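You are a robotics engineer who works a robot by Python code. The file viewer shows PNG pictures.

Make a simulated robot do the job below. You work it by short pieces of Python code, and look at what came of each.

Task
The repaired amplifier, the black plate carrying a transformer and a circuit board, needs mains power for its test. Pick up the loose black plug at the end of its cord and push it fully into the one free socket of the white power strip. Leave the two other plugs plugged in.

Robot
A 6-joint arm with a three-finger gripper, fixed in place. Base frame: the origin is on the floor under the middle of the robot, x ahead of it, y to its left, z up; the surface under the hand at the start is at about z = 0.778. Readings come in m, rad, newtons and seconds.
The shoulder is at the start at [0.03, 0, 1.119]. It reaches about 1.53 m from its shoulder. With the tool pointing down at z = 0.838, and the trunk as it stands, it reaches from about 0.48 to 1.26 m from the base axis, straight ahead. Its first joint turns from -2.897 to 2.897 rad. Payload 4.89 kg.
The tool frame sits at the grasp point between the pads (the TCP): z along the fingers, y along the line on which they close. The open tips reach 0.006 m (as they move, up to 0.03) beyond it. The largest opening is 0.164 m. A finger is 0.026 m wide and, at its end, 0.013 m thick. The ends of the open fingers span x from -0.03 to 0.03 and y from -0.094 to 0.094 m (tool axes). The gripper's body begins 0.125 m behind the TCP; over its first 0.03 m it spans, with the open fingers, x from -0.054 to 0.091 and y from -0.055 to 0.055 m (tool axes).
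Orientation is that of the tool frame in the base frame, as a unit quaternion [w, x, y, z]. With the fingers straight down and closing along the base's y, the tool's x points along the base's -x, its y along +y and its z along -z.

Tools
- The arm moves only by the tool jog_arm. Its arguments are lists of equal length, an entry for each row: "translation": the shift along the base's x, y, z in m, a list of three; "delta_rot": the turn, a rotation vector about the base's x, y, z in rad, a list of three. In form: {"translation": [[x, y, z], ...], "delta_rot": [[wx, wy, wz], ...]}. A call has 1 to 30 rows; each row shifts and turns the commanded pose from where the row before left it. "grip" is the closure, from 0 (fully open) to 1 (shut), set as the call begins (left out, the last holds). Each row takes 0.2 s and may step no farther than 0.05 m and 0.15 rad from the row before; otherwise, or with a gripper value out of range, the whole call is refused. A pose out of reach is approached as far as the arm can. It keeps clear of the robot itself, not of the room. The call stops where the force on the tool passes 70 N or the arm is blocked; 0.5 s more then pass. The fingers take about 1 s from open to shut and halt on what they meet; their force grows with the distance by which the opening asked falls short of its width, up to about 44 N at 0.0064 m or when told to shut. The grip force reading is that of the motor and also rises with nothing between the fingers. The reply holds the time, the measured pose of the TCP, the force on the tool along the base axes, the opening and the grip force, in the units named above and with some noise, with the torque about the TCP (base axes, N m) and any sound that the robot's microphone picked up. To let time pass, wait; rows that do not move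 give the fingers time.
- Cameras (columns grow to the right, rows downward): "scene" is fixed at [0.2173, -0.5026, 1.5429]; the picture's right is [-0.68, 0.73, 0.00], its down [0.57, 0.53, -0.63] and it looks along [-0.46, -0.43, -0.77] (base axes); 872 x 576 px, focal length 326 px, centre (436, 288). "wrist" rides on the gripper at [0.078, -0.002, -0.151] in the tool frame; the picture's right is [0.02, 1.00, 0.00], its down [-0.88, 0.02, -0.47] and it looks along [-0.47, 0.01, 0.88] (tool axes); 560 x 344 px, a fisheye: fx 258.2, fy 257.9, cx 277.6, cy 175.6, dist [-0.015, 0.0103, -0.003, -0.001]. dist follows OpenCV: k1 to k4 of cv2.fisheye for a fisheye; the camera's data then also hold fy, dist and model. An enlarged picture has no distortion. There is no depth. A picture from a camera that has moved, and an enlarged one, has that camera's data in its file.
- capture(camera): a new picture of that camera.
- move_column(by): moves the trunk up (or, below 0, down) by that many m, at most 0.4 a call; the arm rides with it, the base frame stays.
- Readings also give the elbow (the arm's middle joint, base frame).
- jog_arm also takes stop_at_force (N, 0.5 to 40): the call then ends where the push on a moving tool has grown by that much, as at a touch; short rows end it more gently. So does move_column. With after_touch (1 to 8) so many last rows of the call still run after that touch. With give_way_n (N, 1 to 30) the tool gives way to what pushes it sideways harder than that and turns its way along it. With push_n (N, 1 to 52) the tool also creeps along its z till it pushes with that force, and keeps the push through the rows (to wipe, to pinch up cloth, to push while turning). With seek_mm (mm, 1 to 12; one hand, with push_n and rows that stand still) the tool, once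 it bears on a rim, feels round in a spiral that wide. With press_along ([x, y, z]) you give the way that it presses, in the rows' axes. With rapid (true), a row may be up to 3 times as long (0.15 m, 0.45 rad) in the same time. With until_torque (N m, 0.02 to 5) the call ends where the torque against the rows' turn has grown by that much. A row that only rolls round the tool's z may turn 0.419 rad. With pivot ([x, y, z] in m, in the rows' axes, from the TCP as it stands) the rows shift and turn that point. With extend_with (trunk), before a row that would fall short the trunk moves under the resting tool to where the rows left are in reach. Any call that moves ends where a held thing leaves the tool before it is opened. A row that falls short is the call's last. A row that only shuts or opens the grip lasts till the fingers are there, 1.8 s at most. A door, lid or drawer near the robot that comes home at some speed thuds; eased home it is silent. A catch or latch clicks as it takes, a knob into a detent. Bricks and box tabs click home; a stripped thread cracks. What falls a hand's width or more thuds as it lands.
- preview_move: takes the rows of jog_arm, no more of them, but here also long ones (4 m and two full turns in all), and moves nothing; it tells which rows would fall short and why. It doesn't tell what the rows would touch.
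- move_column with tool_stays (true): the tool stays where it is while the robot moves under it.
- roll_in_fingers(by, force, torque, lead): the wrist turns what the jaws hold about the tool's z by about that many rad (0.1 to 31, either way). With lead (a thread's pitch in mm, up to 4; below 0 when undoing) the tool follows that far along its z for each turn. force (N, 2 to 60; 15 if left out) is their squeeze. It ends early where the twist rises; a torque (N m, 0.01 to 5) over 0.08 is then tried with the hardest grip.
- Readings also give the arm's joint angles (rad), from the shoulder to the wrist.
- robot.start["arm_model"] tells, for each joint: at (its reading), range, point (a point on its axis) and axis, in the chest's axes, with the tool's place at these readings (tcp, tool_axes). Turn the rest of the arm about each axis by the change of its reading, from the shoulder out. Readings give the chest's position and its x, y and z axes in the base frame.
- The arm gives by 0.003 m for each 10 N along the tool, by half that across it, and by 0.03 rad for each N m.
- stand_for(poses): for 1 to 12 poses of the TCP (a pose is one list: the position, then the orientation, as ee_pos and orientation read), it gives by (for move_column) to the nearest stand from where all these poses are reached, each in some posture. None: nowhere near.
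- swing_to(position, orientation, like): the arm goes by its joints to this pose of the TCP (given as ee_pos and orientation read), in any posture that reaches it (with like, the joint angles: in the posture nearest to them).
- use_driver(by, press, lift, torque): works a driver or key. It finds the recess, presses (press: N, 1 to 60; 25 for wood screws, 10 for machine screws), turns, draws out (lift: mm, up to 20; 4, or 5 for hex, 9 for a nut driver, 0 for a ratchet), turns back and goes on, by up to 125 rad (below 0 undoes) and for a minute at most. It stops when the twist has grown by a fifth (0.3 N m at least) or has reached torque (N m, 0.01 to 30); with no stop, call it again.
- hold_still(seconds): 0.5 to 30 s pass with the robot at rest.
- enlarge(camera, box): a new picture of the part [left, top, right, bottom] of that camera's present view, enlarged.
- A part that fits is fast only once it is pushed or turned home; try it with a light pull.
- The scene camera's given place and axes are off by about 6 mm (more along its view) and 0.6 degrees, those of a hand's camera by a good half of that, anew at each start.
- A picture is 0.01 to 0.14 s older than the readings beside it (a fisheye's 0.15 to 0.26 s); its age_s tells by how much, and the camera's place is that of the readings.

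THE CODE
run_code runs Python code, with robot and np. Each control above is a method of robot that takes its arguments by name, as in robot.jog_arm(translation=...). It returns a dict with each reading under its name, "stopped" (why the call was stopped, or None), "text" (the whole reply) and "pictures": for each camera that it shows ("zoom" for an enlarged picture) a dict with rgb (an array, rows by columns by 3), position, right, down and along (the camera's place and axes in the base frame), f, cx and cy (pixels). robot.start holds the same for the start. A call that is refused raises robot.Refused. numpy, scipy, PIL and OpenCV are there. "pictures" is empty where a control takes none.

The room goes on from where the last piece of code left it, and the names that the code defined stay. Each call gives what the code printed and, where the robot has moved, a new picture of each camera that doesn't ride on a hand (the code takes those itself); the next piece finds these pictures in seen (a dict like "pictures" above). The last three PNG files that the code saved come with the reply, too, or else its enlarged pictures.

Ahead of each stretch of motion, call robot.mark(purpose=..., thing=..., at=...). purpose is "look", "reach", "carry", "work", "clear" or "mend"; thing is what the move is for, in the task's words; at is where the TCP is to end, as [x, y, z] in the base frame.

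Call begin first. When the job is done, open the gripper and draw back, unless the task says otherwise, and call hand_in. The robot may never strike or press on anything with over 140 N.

Request:
begin()

```text
The code runs in /workdir/runs/start0.
time: 0.0
ee_pos: [-0.1263, -0.5148, 1.0651]
orientation: [-0.001, 0.0, 1.0, 0.001]
ft_force: [-0.3, 1.0, -1.3]
ft_torque: [0.01, 0.01, 0.0]
width: 0.1636
finger_force: 0.1
joint angles: [1.864, 0.028, 0.0, 2.262, 0.0, 1.571, -1.864]
elbow: [0.0247, -0.0147, 1.7125]
trunk travel left (down, up): [-0.166, 0.224]
chest position: [0.0002, -0.0001, 1.1193]
chest axes: [[1.0, -0.0004, 0.0], [0.0004, 1.0, 0.0], [0.0, 0.0, 1.0]]
at 0 s; pictures: scene
```

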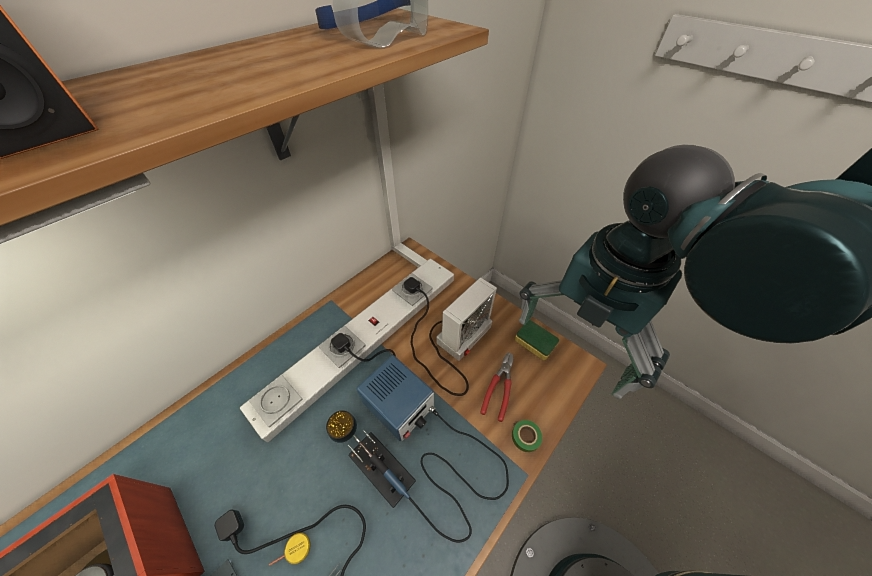

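```python
print(robot.start.keys())
print(robot.start['arm_model'])
for k,v in robot.start['pictures'].items():
    print(k,{a:(b if a!='rgb' else b.shape) for a,b in v.items()})
from PIL import Image
def save(p,name): Image.fromarray(np.asarray(p['rgb']).astype('uint8')).save(name)
z1=robot.enlarge(camera='scene',box=[180,480,320,576]); 
z2=robot.enlarge(camera='scene',box=[225,350,365,450]); 
w=robot.capture(camera='wrist')
print(w['text'])
save(z1['pictures']['zoom'],'z1.png');save(z2['pictures']['zoom'],'z2.png');save(w['pictures']['wrist'],'w.png')
print({a:(b if a!='rgb' else b.shape) for a,b in w['pictures']['wrist'].items()})
print({a:(b if a!='rgb' else b.shape) for a,b in z1['pictures']['zoom'].items()})
```

```text
dict_keys(['stopped', 'text', 'time', 'ee_pos', 'orientation', 'ft_force', 'ft_torque', 'width', 'finger_force', 'joint angles', 'elbow', 'trunk travel left (down, up)', 'chest position', 'chest axes', 'pictures', 'arm_model'])
{'at': [1.86454, 0.02758, 0.0, 2.26264, 0.0, 1.57062, -1.86419], 'range': [[-2.86234, 2.86234], [-0.90757, 1.46608], [0.0, 0.0], [0.48869, 2.9147], [-2.86234, 2.86234], [-2.00713, 2.00713], [-3.00197, 3.00197]], 'point': [[0.03, 0.0, -0.178], [0.03, 0.0, 0.0], [0.0286, -0.0047, 0.1778], [0.0253, -0.0157, 0.5926], [-0.0967, -0.419, 0.2435], [-0.1257, -0.5147, 0.2435], [-0.1257, -0.5147, 0.1785]], 'axis': [[0.0, 0.0, -1.0], [0.0, 0.0, 0.0], [0.0, 0.0, 0.0], [0.0, 0.0, 0.0], [-0.2895, -0.9572, 0.0], [0.9572, -0.2895, 0.0], [0.0, -0.0001, -1.0]], 'slides': [False, False, False, False, False, False, False], 'tcp': [-0.1257, -0.5148, -0.0535], 'tool_axes': [[-1.0, 0.0003, 0.0], [0.0003, 1.0, -0.0001], [0.0, -0.0001, -1.0]]}
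scene {'position': array([ 0.2173, -0.5026,  1.5429]), 'right': array([-0.6809,  0.7324,  0.    ]), 'down': array([ 0.5665,  0.5267, -0.6338]), 'along': array([-0.4642, -0.4316, -0.7735]), 'f': 325.6, 'cx': 436.0, 'cy': 288.0, 'age_s': 0.119, 'rgb': (576, 872, 3)}
wrist {'position': array([-0.2054, -0.5172,  1.2164]), 'right': array([-2.050e-02,  9.998e-01, -4.000e-04]), 'down': array([0.881 , 0.0182, 0.4728]), 'along': array([ 0.4727,  0.0094, -0.8812]), 'f': 258.2, 'cx': 277.6, 'cy': 175.6, 'fy': 257.9, 'dist': array([-0.015 ,  0.0103, -0.003 , -0.001 ]), 'model': 'fisheye', 'age_s': 0.225, 'rgb': (344, 560, 3)}
taken
{'position': array([-0.2054, -0.5172,  1.2164]), 'right': array([-2.050e-02,  9.998e-01, -4.000e-04]), 'down': array([0.881 , 0.0182, 0.4728]), 'along': array([ 0.4727,  0.0094, -0.8812]), 'f': 258.2, 'cx': 277.6, 'cy': 175.6, 'fy': 257.9, 'dist': array([-0.015 ,  0.0103, -0.003 , -0.001 ]), 'model': 'fisheye', 'age_s': 0.225, 'rgb': (344, 560, 3)}
{'position': array([ 0.2173, -0.5026,  1.5429]), 'right': array([-0.6809,  0.7324,  0.    ]), 'down': array([ 0.5665,  0.5267, -0.6338]), 'along': array([-0.4642, -0.4316, -0.7735]), 'f': 1953.7, 'cx': 1552.0, 'cy': -1152.0, 'age_s': 0.119, 'rgb': (576, 872, 3)}
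at 0 s; pictures: z1.png, z2.png, w.png
```

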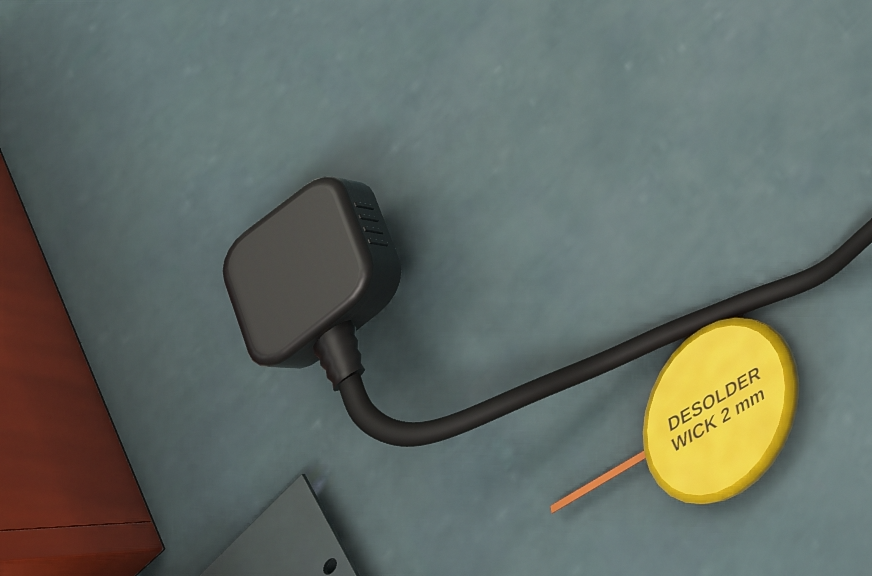

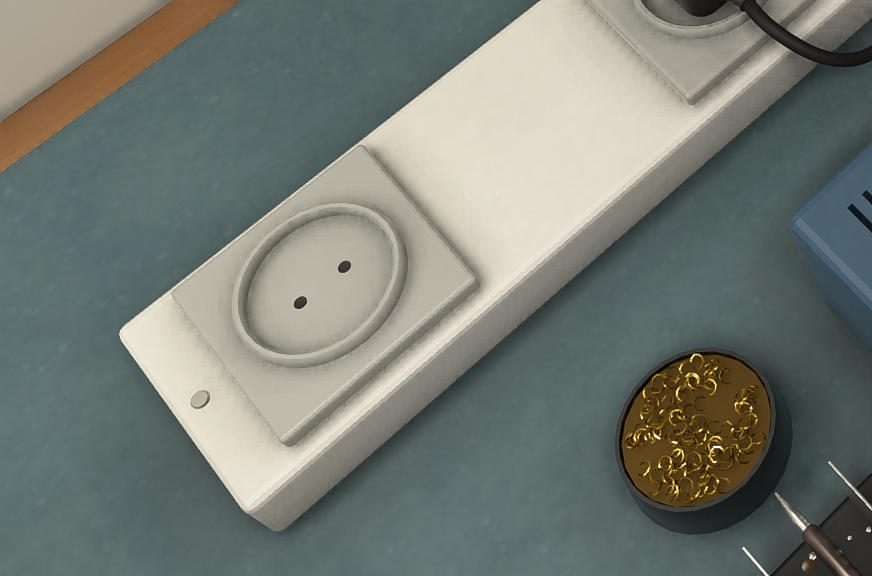

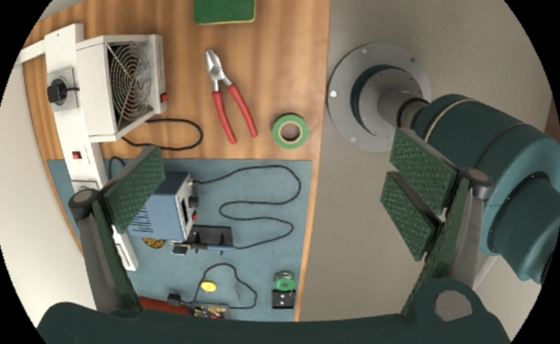

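```python
import cv2
def ray(p,u,v):
    if p.get('model')=='fisheye':
        K=np.array([[p['f'],0,p['cx']],[0,p['fy'],p['cy']],[0,0,1]])
        x,y=cv2.fisheye.undistortPoints(np.array([[[u,v]]],float),K,np.array(p['dist'],float))[0,0]
    else:
        x=(u-p['cx'])/p['f'];y=(v-p['cy'])/p.get('fy',p['f'])
    d=np.array(p['along'])+x*np.array(p['right'])+y*np.array(p['down'])
    return np.array(p['position']),d/np.linalg.norm(d)
def onz(p,u,v,z):
    o,d=ray(p,u,v);return o+d*(z-o[2])/d[2]
def proj(p,X):
    X=np.atleast_2d(X)-p['position']
    c=np.stack([X@p['right'],X@p['down'],X@p['along']],1)
    if p.get('model')=='fisheye':
        K=np.array([[p['f'],0,p['cx']],[0,p['fy'],p['cy']],[0,0,1]])
        return cv2.fisheye.projectPoints(c[None],np.zeros(3),np.zeros(3),K,np.array(p['dist'],float))[0][0]
    return np.stack([p['cx']+p['f']*c[:,0]/c[:,2],p['cy']+p.get('fy',p['f'])*c[:,1]/c[:,2]],1)
def tri(*rs):
    A=np.zeros((3,3));b=np.zeros(3)
    for o,d in rs:
        M=np.eye(3)-np.outer(d,d);A+=M;b+=M@o
    X=np.linalg.solve(A,b)
    return X,[float(np.linalg.norm(np.cross(X-o,d))) for o,d in rs]
np.set_printoptions(precision=4,suppress=True)
Z1=z1['pictures']['zoom'];Z2=z2['pictures']['zoom'];S0=robot.start['pictures']['scene'];W0=w['pictures']['wrist']
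print('plug',[onz(Z1,*q,0.81) for q in [(295,270),(328,178),(223,265),(258,366),(366,283),(345,378)]])
print('holes',[onz(Z2,*q,0.82) for q in [(300,302),(344,267),(172,292),(362,145),(478,280),(286,441)]])
z3=robot.enlarge(camera='scene',box=[300,310,390,380]); save(z3['pictures']['zoom'],'z3.png')
z4=robot.enlarge(camera='wrist',box=[130,250,270,335]); save(z4['pictures']['zoom'],'z4.png')
z5=robot.enlarge(camera='wrist',box=[20,50,130,130]); save(z5['pictures']['zoom'],'z5.png')
```

```text
plug [array([ 0.4465, -0.8109,  0.81  ]), array([ 0.429 , -0.8261,  0.81  ]), array([ 0.4609, -0.8282,  0.81  ]), array([ 0.4645, -0.7964,  0.81  ]), array([ 0.4333, -0.7921,  0.81  ]), array([ 0.4482, -0.7748,  0.81  ])]
holes [array([ 0.2747, -0.9502,  0.82  ]), array([ 0.2559, -0.9501,  0.82  ]), array([ 0.3065, -0.9901,  0.82  ]), array([ 0.2243, -0.9906,  0.82  ]), array([ 0.223 , -0.9072,  0.82  ]), array([ 0.3047, -0.9067,  0.82  ])]
at 0 s; pictures: z3.png, z4.png, z5.png
```

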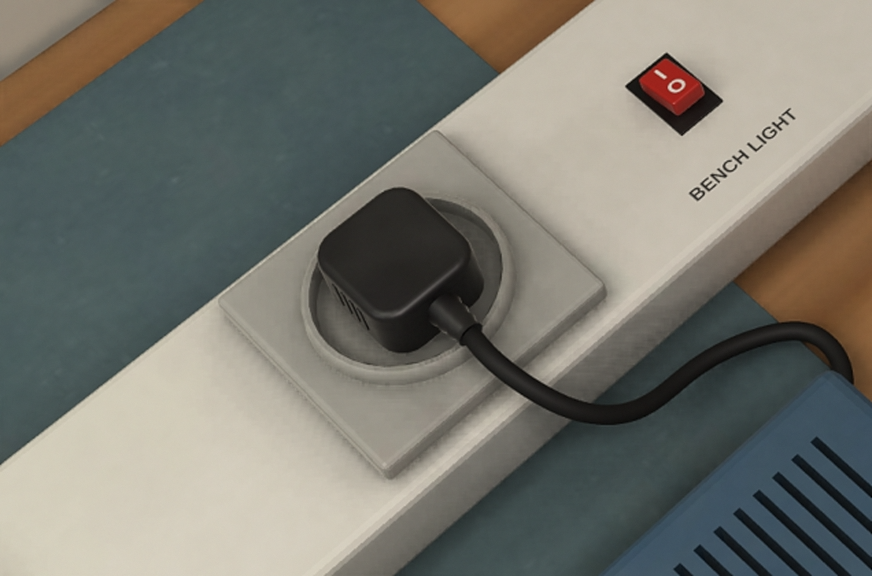

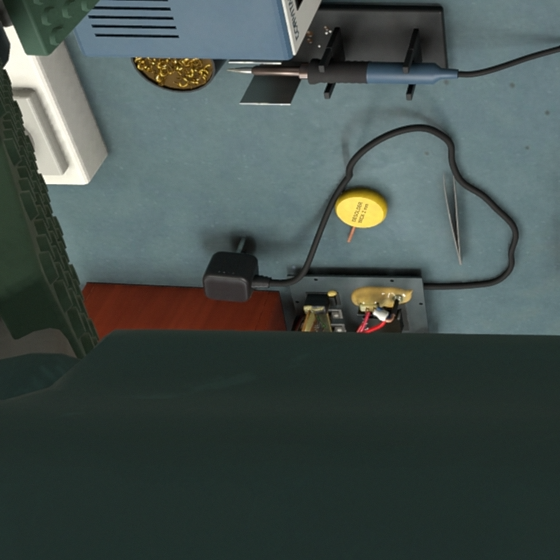

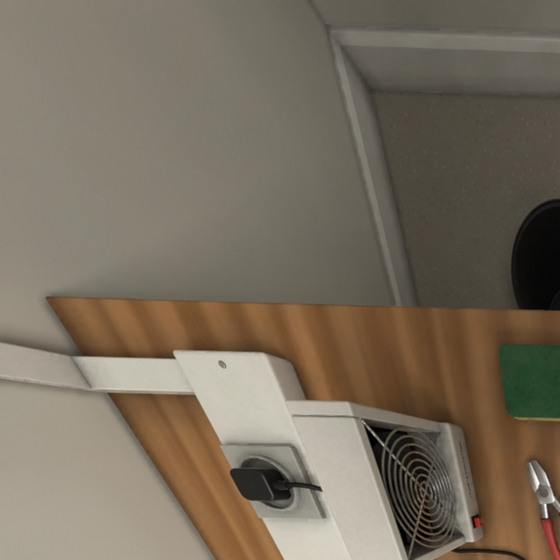

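```python
z4=robot.enlarge(camera='wrist',box=[155,280,195,315]); Z4=z4['pictures']['zoom']; 
im=cv2.resize(Z4['rgb'][140:420,140:420],None,fx=3,fy=3,interpolation=cv2.INTER_CUBIC)
Image.fromarray((255*(im/255.)**0.6).astype('uint8')).save('z4.png')
print({a:(b if a!='rgb' else b.shape) for a,b in Z4.items()})
z5=robot.enlarge(camera='scene',box=[0,400,260,576]); Z5=z5['pictures']['zoom'];save(Z5,'z5.png')
im=cv2.resize(Z1['rgb'][150:450,180:480],None,fx=3,fy=3,interpolation=cv2.INTER_CUBIC)
Image.fromarray((255*(im/255.)**0.6).astype('uint8')).save('z1.png')
```

```text
{'position': array([-0.2054, -0.5172,  1.2164]), 'right': array([-0.0205,  0.9998, -0.0004]), 'down': array([0.881 , 0.0182, 0.4728]), 'along': array([ 0.4727,  0.0094, -0.8812]), 'f': 2089.1, 'cx': 1256.9, 'cy': -879.6, 'age_s': 0.225, 'rgb': (560, 560, 3)}
at 0 s; pictures: z4.png, z5.png, z1.png
```

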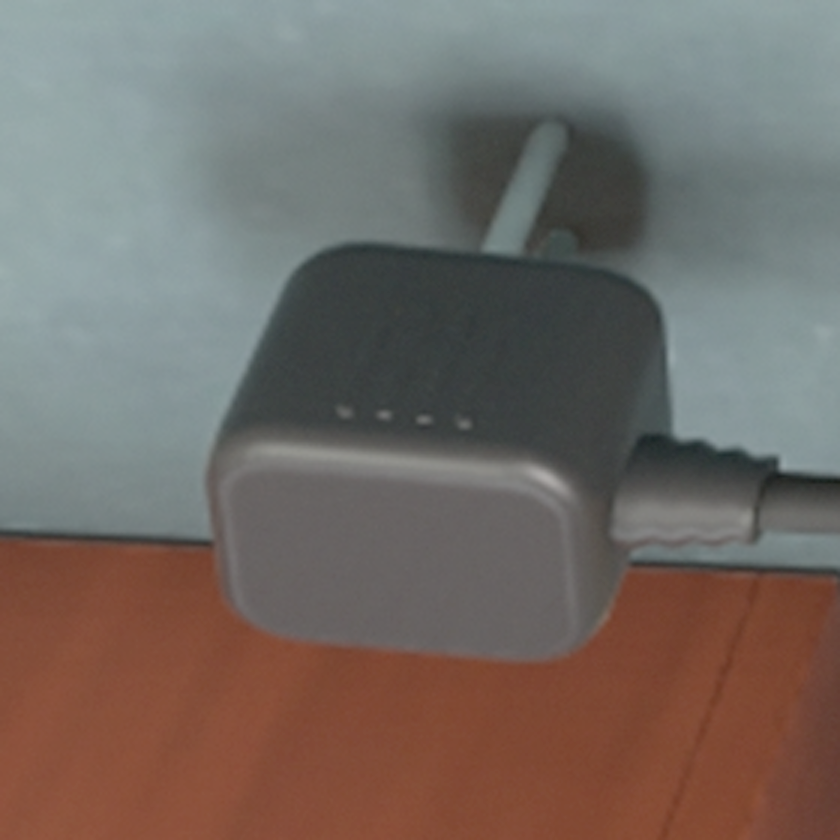

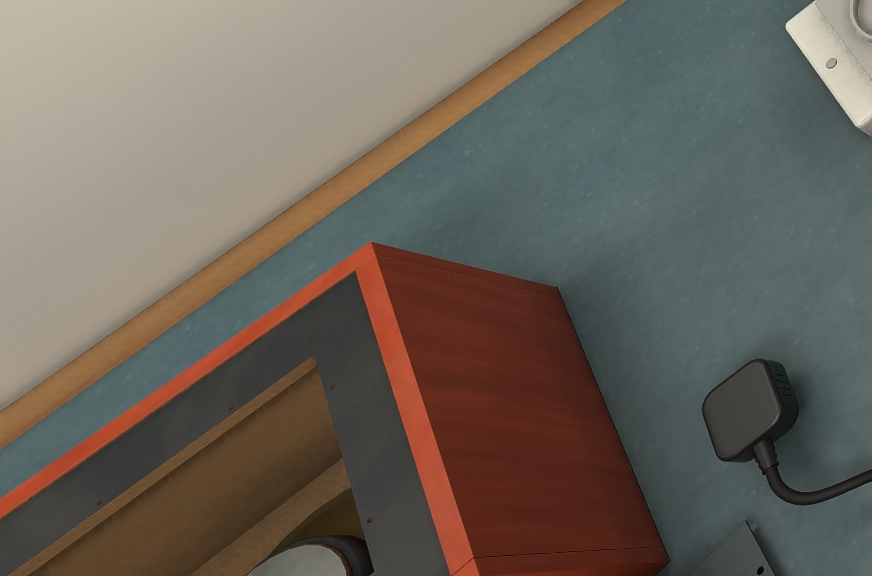

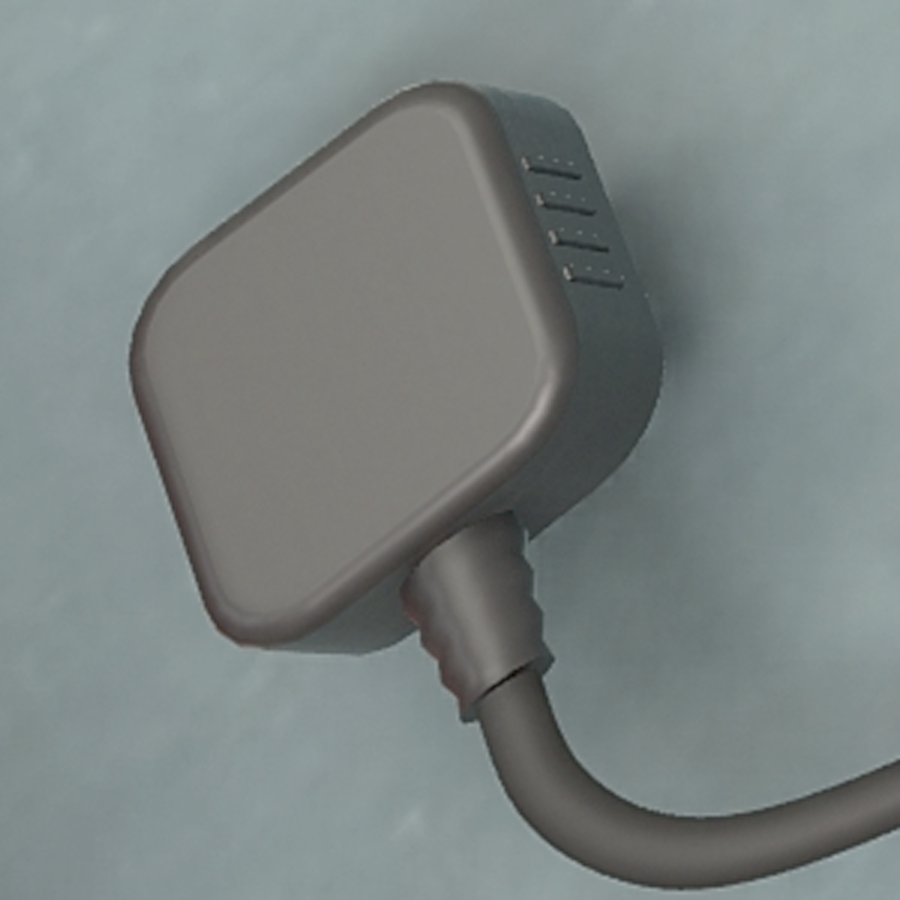

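```python
a=lambda u,v: ray(Z1,180+(u+.5)/3-.5,150+(v+.5)/3-.5)
b=lambda u,v: ray(Z4,140+(u+.5)/3-.5,140+(v+.5)/3-.5)
print('top centre',tri(a(345,358),b(400,558)))
print('rib1',tri(a(526,164),b(345,411)))
print('rib4',tri(a(568,272),b(463,423)))
print('boot end',tri(a(508,690),b(765,500)))
o,d=b(555,125);print('pin',o+d*(0.78-o[2])/d[2])
o,d=b(565,233);print('pin',o+d*(0.78-o[2])/d[2])
print('box bottom',onz(Z5,558,288,0.78),onz(Z5,668,561,0.78))
for z in (0.9,0.95,0.98,1.0,1.02): print(z,'box top',onz(Z5,372,242,z),onz(Z5,474,558,z))
print('plate corner',onz(Z5,748,522,0.783))
print('strip bottom corner',onz(Z2,279,531,0.78), [onz(Z2,246,511,z) for z in (0.81,0.82,0.83)])
print('wall/table',onz(S0,0,527,0.778),onz(S0,409,238,0.778))
for z in (1.2,1.25,1.3,1.35): print(z,'shelf front top',onz(S0,488,30,z),onz(S0,0,197,z),'back',onz(S0,65,80,z))
print('bracket',[onz(S0,283,158,z) for z in (1.1,1.15,1.2)])
print('post',onz(S0,398,248,0.79),[onz(S0,378,88,z) for z in (1.15,1.2,1.25,1.3)])
print('lamp',[ (onz(S0,148,180,z),onz(S0,0,240,z)) for z in (1.15,1.2,1.25,1.3)])
z6=robot.enlarge(camera='scene',box=[0,0,500,330]); Z6=z6['pictures']['zoom'];save(Z6,'z6.png')
z7=robot.enlarge(camera='scene',box=[490,130,872,410]); Z7=z7['pictures']['zoom'];save(Z7,'z7.png')
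z8=robot.enlarge(camera='scene',box=[200,380,500,576]); Z8=z8['pictures']['zoom'];save(Z8,'z8.png')
```

```text
top centre (array([ 0.4439, -0.8105,  0.8173]), [0.0022348163826277517, 0.002234816382627677])
rib1 (array([ 0.4251, -0.8142,  0.8135]), [0.0020825394705088836, 0.002082539470508814])
rib4 (array([ 0.4264, -0.8021,  0.8138]), [0.0020485601241324682, 0.0020485601241325632])
boot end (array([ 0.4479, -0.7765,  0.8081]), [0.002217939921025331, 0.0022179399210253193])
pin [ 0.4273 -0.8083  0.78  ]
pin [ 0.4459 -0.8107  0.78  ]
box bottom [ 0.5053 -0.9653  0.78  ] [ 0.5131 -0.7874  0.78  ]
0.9 box top [ 0.5193 -0.9872  0.9   ] [ 0.5263 -0.8085  0.9   ]
0.95 box top [ 0.4958 -0.9495  0.95  ] [ 0.5023 -0.7847  0.95  ]
0.98 box top [ 0.4817 -0.9269  0.98  ] [ 0.4879 -0.7704  0.98  ]
1.0 box top [ 0.4723 -0.9118  1.    ] [ 0.4783 -0.7609  1.    ]
1.02 box top [ 0.4629 -0.8968  1.02  ] [ 0.4686 -0.7514  1.02  ]
plate corner [ 0.4752 -0.7705  0.783 ]
strip bottom corner [ 0.3281 -0.901   0.78  ] [array([ 0.3285, -0.9005,  0.81  ]), array([ 0.327, -0.895,  0.82 ]), array([ 0.3254, -0.8896,  0.83  ])]
wall/table [ 0.7504 -1.136   0.778 ] [-0.3423 -1.151   0.778 ]
1.2 shelf front top [-1.0743 -1.4278  1.2   ] [ 0.3836 -1.3993  1.2   ] back [ 0.1706 -1.9934  1.2   ]
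1.25 shelf front top [-0.8859 -1.2929  1.25  ] [ 0.3594 -1.2686  1.25  ] back [ 0.1774 -1.776   1.25  ]
1.3 shelf front top [-0.6976 -1.158   1.3   ] [ 0.3351 -1.1378  1.3   ] back [ 0.1842 -1.5586  1.3   ]
1.35 shelf front top [-0.5093 -1.0231  1.35  ] [ 0.3109 -1.007   1.35  ] back [ 0.191  -1.3413  1.35  ]
bracket [array([-0.0979, -1.3417,  1.1   ]), array([-0.0623, -1.247 ,  1.15  ]), array([-0.0268, -1.1523,  1.2   ])]
post [-0.2744 -1.1323  0.79  ] [array([-0.4892, -1.4083,  1.15  ]), array([-0.3993, -1.293 ,  1.2   ]), array([-0.3094, -1.1778,  1.25  ]), array([-0.2195, -1.0625,  1.3   ])]
lamp [(array([ 0.1825, -1.3774,  1.15  ]), array([ 0.4276, -1.3634,  1.15  ])), (array([ 0.187 , -1.2661,  1.2   ]), array([ 0.4009, -1.2539,  1.2   ])), (array([ 0.1914, -1.1547,  1.25  ]), array([ 0.3741, -1.1443,  1.25  ])), (array([ 0.1958, -1.0434,  1.3   ]), array([ 0.3473, -1.0348,  1.3   ]))]
at 0 s; pictures: z6.png, z7.png, z8.png
```

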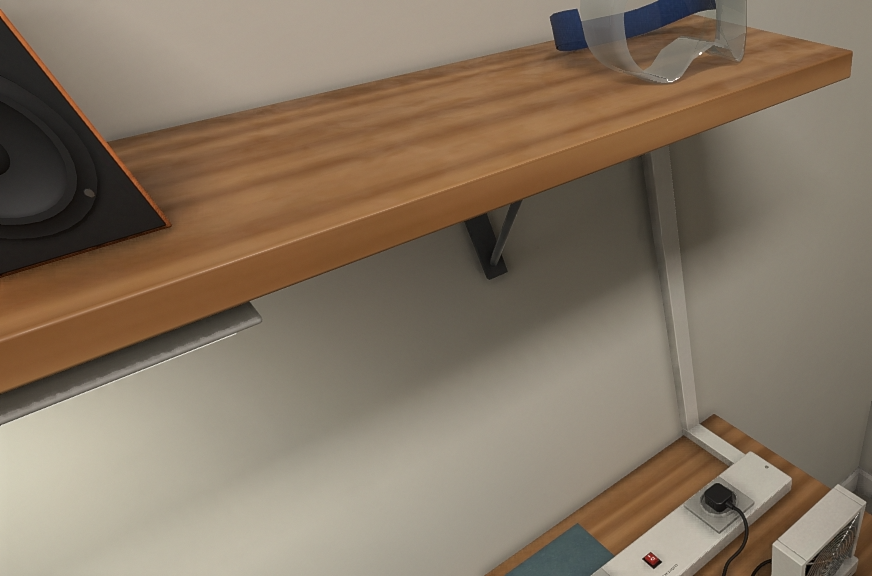

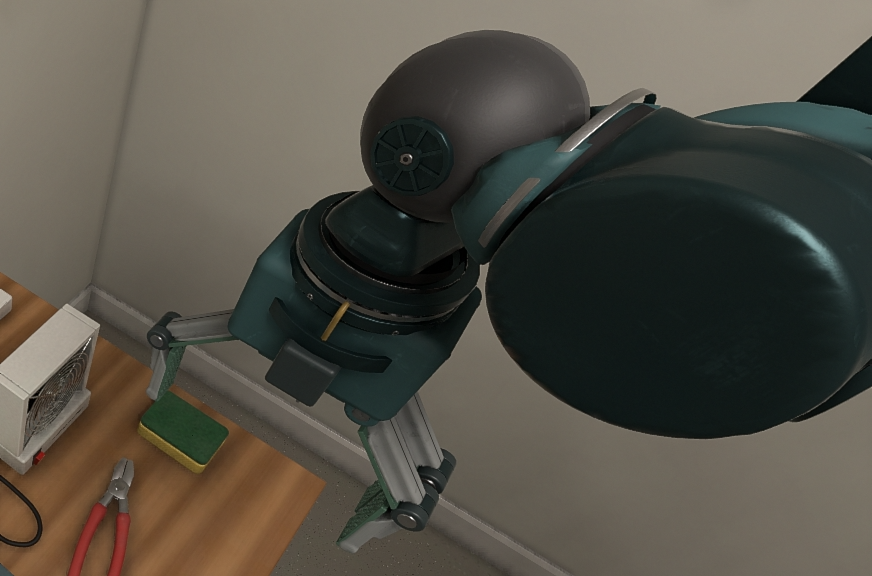

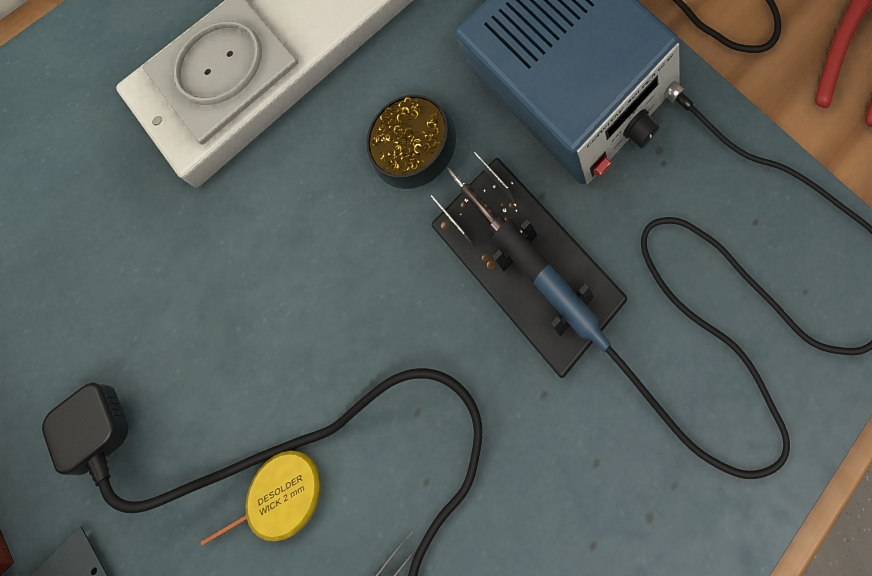

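```python
from scipy.spatial.transform import Rotation as Rot
def Rq(q): return Rot.from_quat([q[1],q[2],q[3],q[0]])
def qR(R): q=R.as_quat(); return [q[3],q[0],q[1],q[2]]
Rdown=Rot.from_matrix(np.diag([-1.,1,-1]))
def Ryaw(deg): return Rot.from_euler('z',deg-90,degrees=True)*Rdown
def rows(p0,R0,pts,R1,n,ease=True):
    # Bezier through control points pts (last = goal), eased
    P=np.array([p0]+list(pts),float)
    def bez(t):
        Q=P.copy()
        while len(Q)>1: Q=Q[:-1]*(1-t)+Q[1:]*t
        return Q[0]
    ts=np.linspace(0,1,400);C=np.array([bez(t) for t in ts]);L=np.r_[0,np.cumsum(np.linalg.norm(np.diff(C,axis=0),axis=1))]
    u=np.linspace(0,1,n+1);s=(0.25*u+0.75*(0.5-0.5*np.cos(np.pi*u))) if ease else u
    X=np.stack([np.interp(s*L[-1],L,C[:,i]) for i in range(3)],1)
    rv=(R1*R0.inv()).as_rotvec()
    return dict(translation=np.diff(X,axis=0).tolist(),delta_rot=(np.diff(s)[:,None]*rv).tolist())
p0=np.array(robot.start['ee_pos']);R0=Rq(robot.start['orientation'])
r1=rows(p0,R0,[[0.32,-0.755,1.0]],Ryaw(-6.5),18)
print(np.linalg.norm(r1['translation'],axis=1).max(),np.linalg.norm(r1['delta_rot'],axis=1).max())
print(robot.preview_move(**r1)['text'])
print(robot.stand_for(poses=[[0.444,-0.81,0.83]+qR(Ryaw(-6.5)),[0.265,-0.95,0.85]+qR(Ryaw(0))])['text'])
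f1=robot.enlarge(camera='wrist',box=[60,130,180,250])['pictures']['zoom'];save(f1,'f1.png')
f2=robot.enlarge(camera='wrist',box=[360,115,510,265])['pictures']['zoom'];save(f2,'f2.png')
Z3=robot.enlarge(camera='scene',box=[270,296,415,392])['pictures']['zoom']
im=cv2.resize(Z3['rgb'][170:420,310:560],None,fx=4,fy=4,interpolation=cv2.INTER_CUBIC)
Image.fromarray((255*(im/255.)**0.7).astype('uint8')).save('z3.png')
```

```text
0.040372302248588336 0.13306703133218253
every row is in reach
by: 0.0
at 0 s; pictures: scene, f1.png, f2.png, z3.png
```

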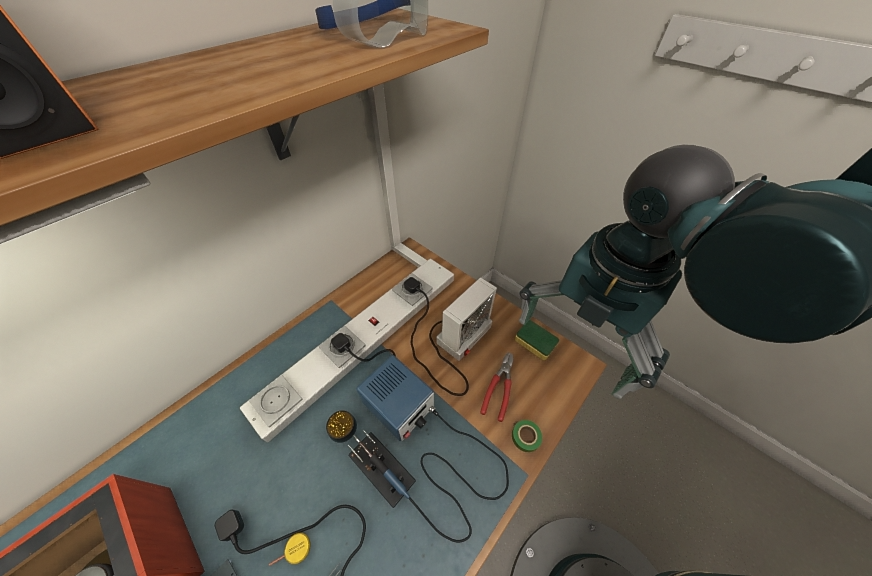

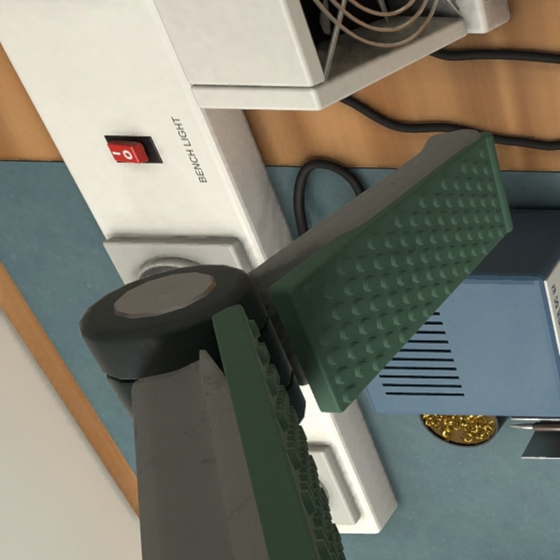

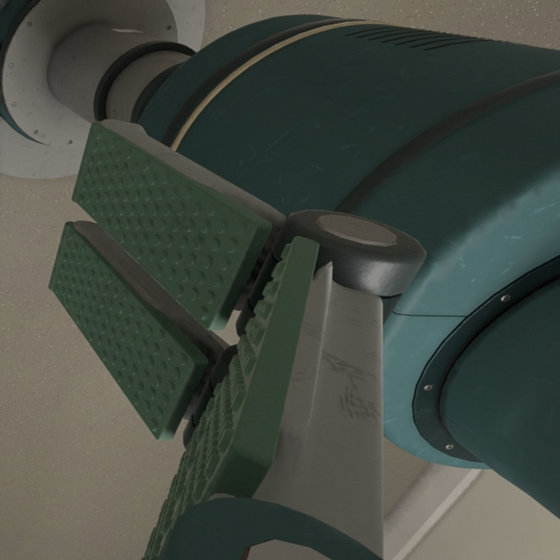

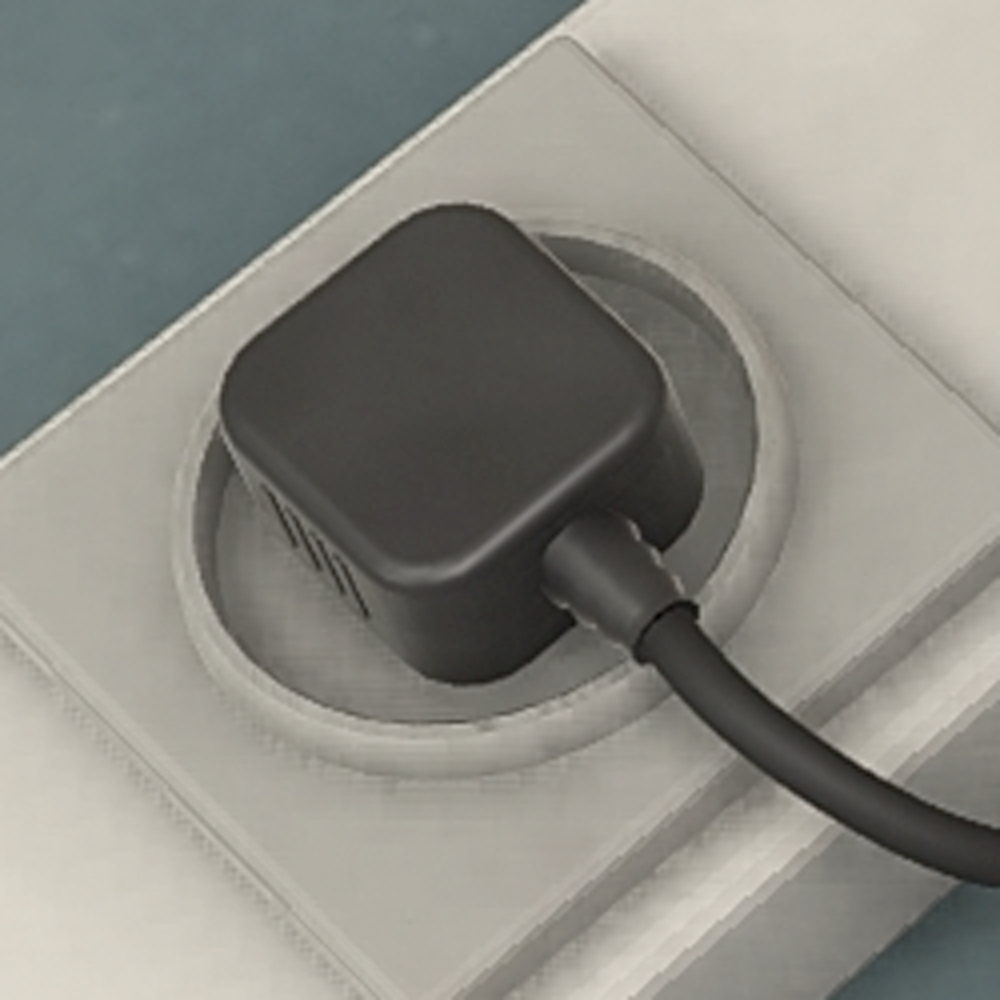

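```python
cmd_p=p0.copy();cmd_R=R0
def go(pts,R1,n,ease=True,**kw):
    global cmd_p,cmd_R,last
    r=rows(cmd_p,cmd_R,pts,R1,n,ease)
    last=robot.jog_arm(**r,**kw)
    print(last['text'])
    if last['stopped'] is None: cmd_p=np.array(pts[-1],float);cmd_R=R1
    else: cmd_p=np.array(last['ee_pos']);cmd_R=Rq(last['orientation'])
    return last
robot.mark(purpose='reach',thing='loose black plug',at=[0.444,-0.81,0.835])
go([[0.33,-0.76,0.98]],Ryaw(-6.5),18,grip=0.62)
import time; time.sleep(0.5)
A=robot.capture(camera='wrist')['pictures']['wrist'];stA=last
Image.fromarray(cv2.resize(A['rgb'],None,fx=2,fy=2,interpolation=cv2.INTER_CUBIC)).save('wA.png')
print(proj(A,[[0.444,-0.81,0.818],[0.265,-0.95,0.82]]))
```

```text
time: 4.1
ee_pos: [0.3314, -0.7603, 0.9807]
orientation: [0.0, 0.746, 0.666, -0.001]
ft_force: [-0.3, 0.9, 0.3]
ft_torque: [-0.03, 0.01, 0.04]
width: 0.062
finger_force: 0.0
joint angles: [1.194, 0.531, 0.0, 2.272, -0.002, 1.573, 0.489]
elbow: [0.1417, -0.2782, 1.628]
joints allow a turn about the tool's z of: [2.443, -3.491]
trunk travel left (down, up): [-0.166, 0.224]
chest position: [0.0003, 0.0, 1.1193]
chest axes: [[1.0, 0.0001, 0.0], [-0.0001, 1.0, -0.0001], [0.0, 0.0001, 1.0]]
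[[365.5911 142.4968]
 [247.9705 234.1216]]
at 4 s; pictures: scene, wA.png
```

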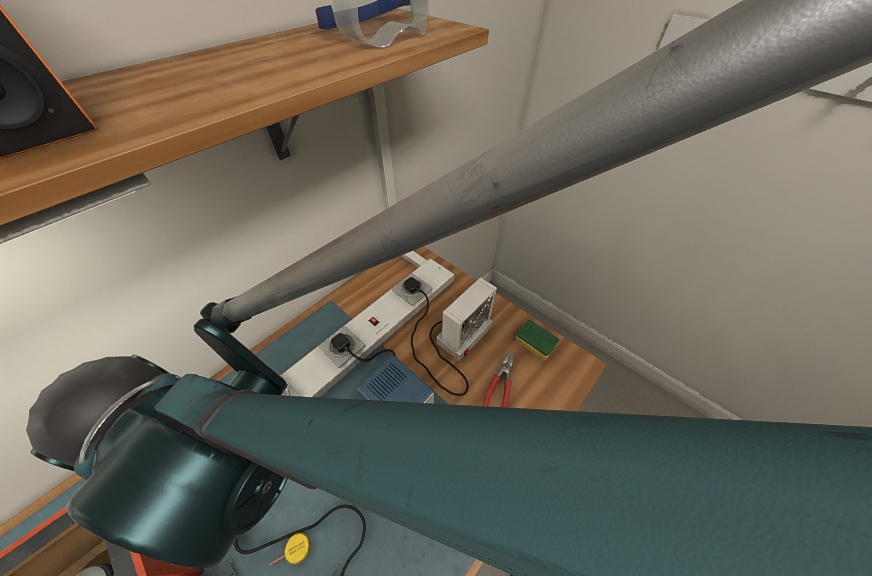

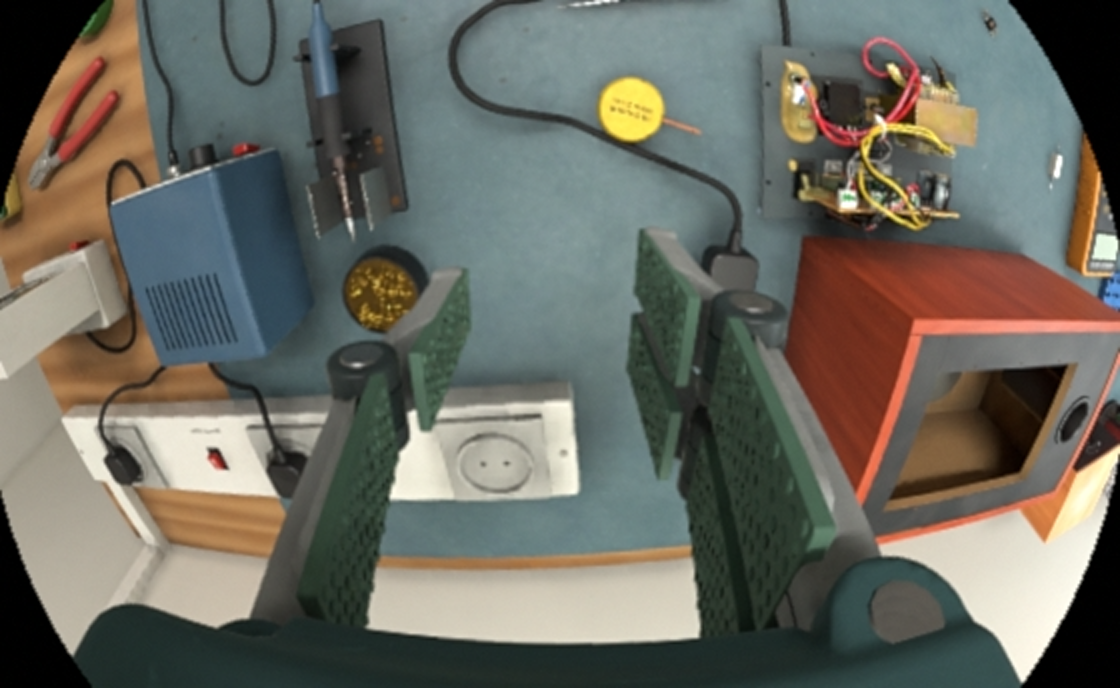

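```python
def zw(u,v,h,name=None,sc=1.6,g=0.8):
    p=robot.enlarge(camera='wrist',box=[int(u-h),int(v-h),int(u+h),int(v+h)])['pictures']['zoom']
    if name: show(p,name,sc,g)
    return p
def show(p,name,sc=2,g=0.8,pts=None):
    im=cv2.resize(p['rgb'],None,fx=sc,fy=sc,interpolation=cv2.INTER_CUBIC)
    im=(255*(im/255.)**g).astype('uint8')
    if pts is not None:
        for q in proj(p,pts): cv2.circle(im,(int(round((q[0]+.5)*sc-.5)),int(round((q[1]+.5)*sc-.5))),1,(255,0,0),-1)
    Image.fromarray(im).save(name)
As=zw(248,228,45,'As.png',2,1)
Ap=zw(365,125,45,'Ap.png',2)
Af=zw(280,175,95,'Af.png',2)
for p in (As,Ap,Af): print({a:(b if a!='rgb' else b.shape) for a,b in p.items()})
```

```text
{'position': array([ 0.3373, -0.6826,  1.1307]), 'right': array([ 0.9959, -0.091 , -0.0012]), 'down': array([-0.0796, -0.8776,  0.4728]), 'along': array([-0.0442, -0.4707, -0.8812]), 'f': 1468.2, 'cx': 464.2, 'cy': -42.2, 'age_s': 0.234, 'rgb': (560, 560, 3)}
{'position': array([ 0.3373, -0.6826,  1.1307]), 'right': array([ 0.9959, -0.091 , -0.0012]), 'down': array([-0.0796, -0.8776,  0.4728]), 'along': array([-0.0442, -0.4707, -0.8812]), 'f': 1296.4, 'cx': -215.3, 'cy': 574.0, 'age_s': 0.234, 'rgb': (560, 560, 3)}
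{'position': array([ 0.3373, -0.6826,  1.1307]), 'right': array([ 0.9959, -0.091 , -0.0012]), 'down': array([-0.0796, -0.8776,  0.4728]), 'along': array([-0.0442, -0.4707, -0.8812]), 'f': 685.9, 'cx': 272.0, 'cy': 281.8, 'age_s': 0.234, 'rgb': (560, 560, 3)}
at 4 s; pictures: As.png, Ap.png, Af.png
```

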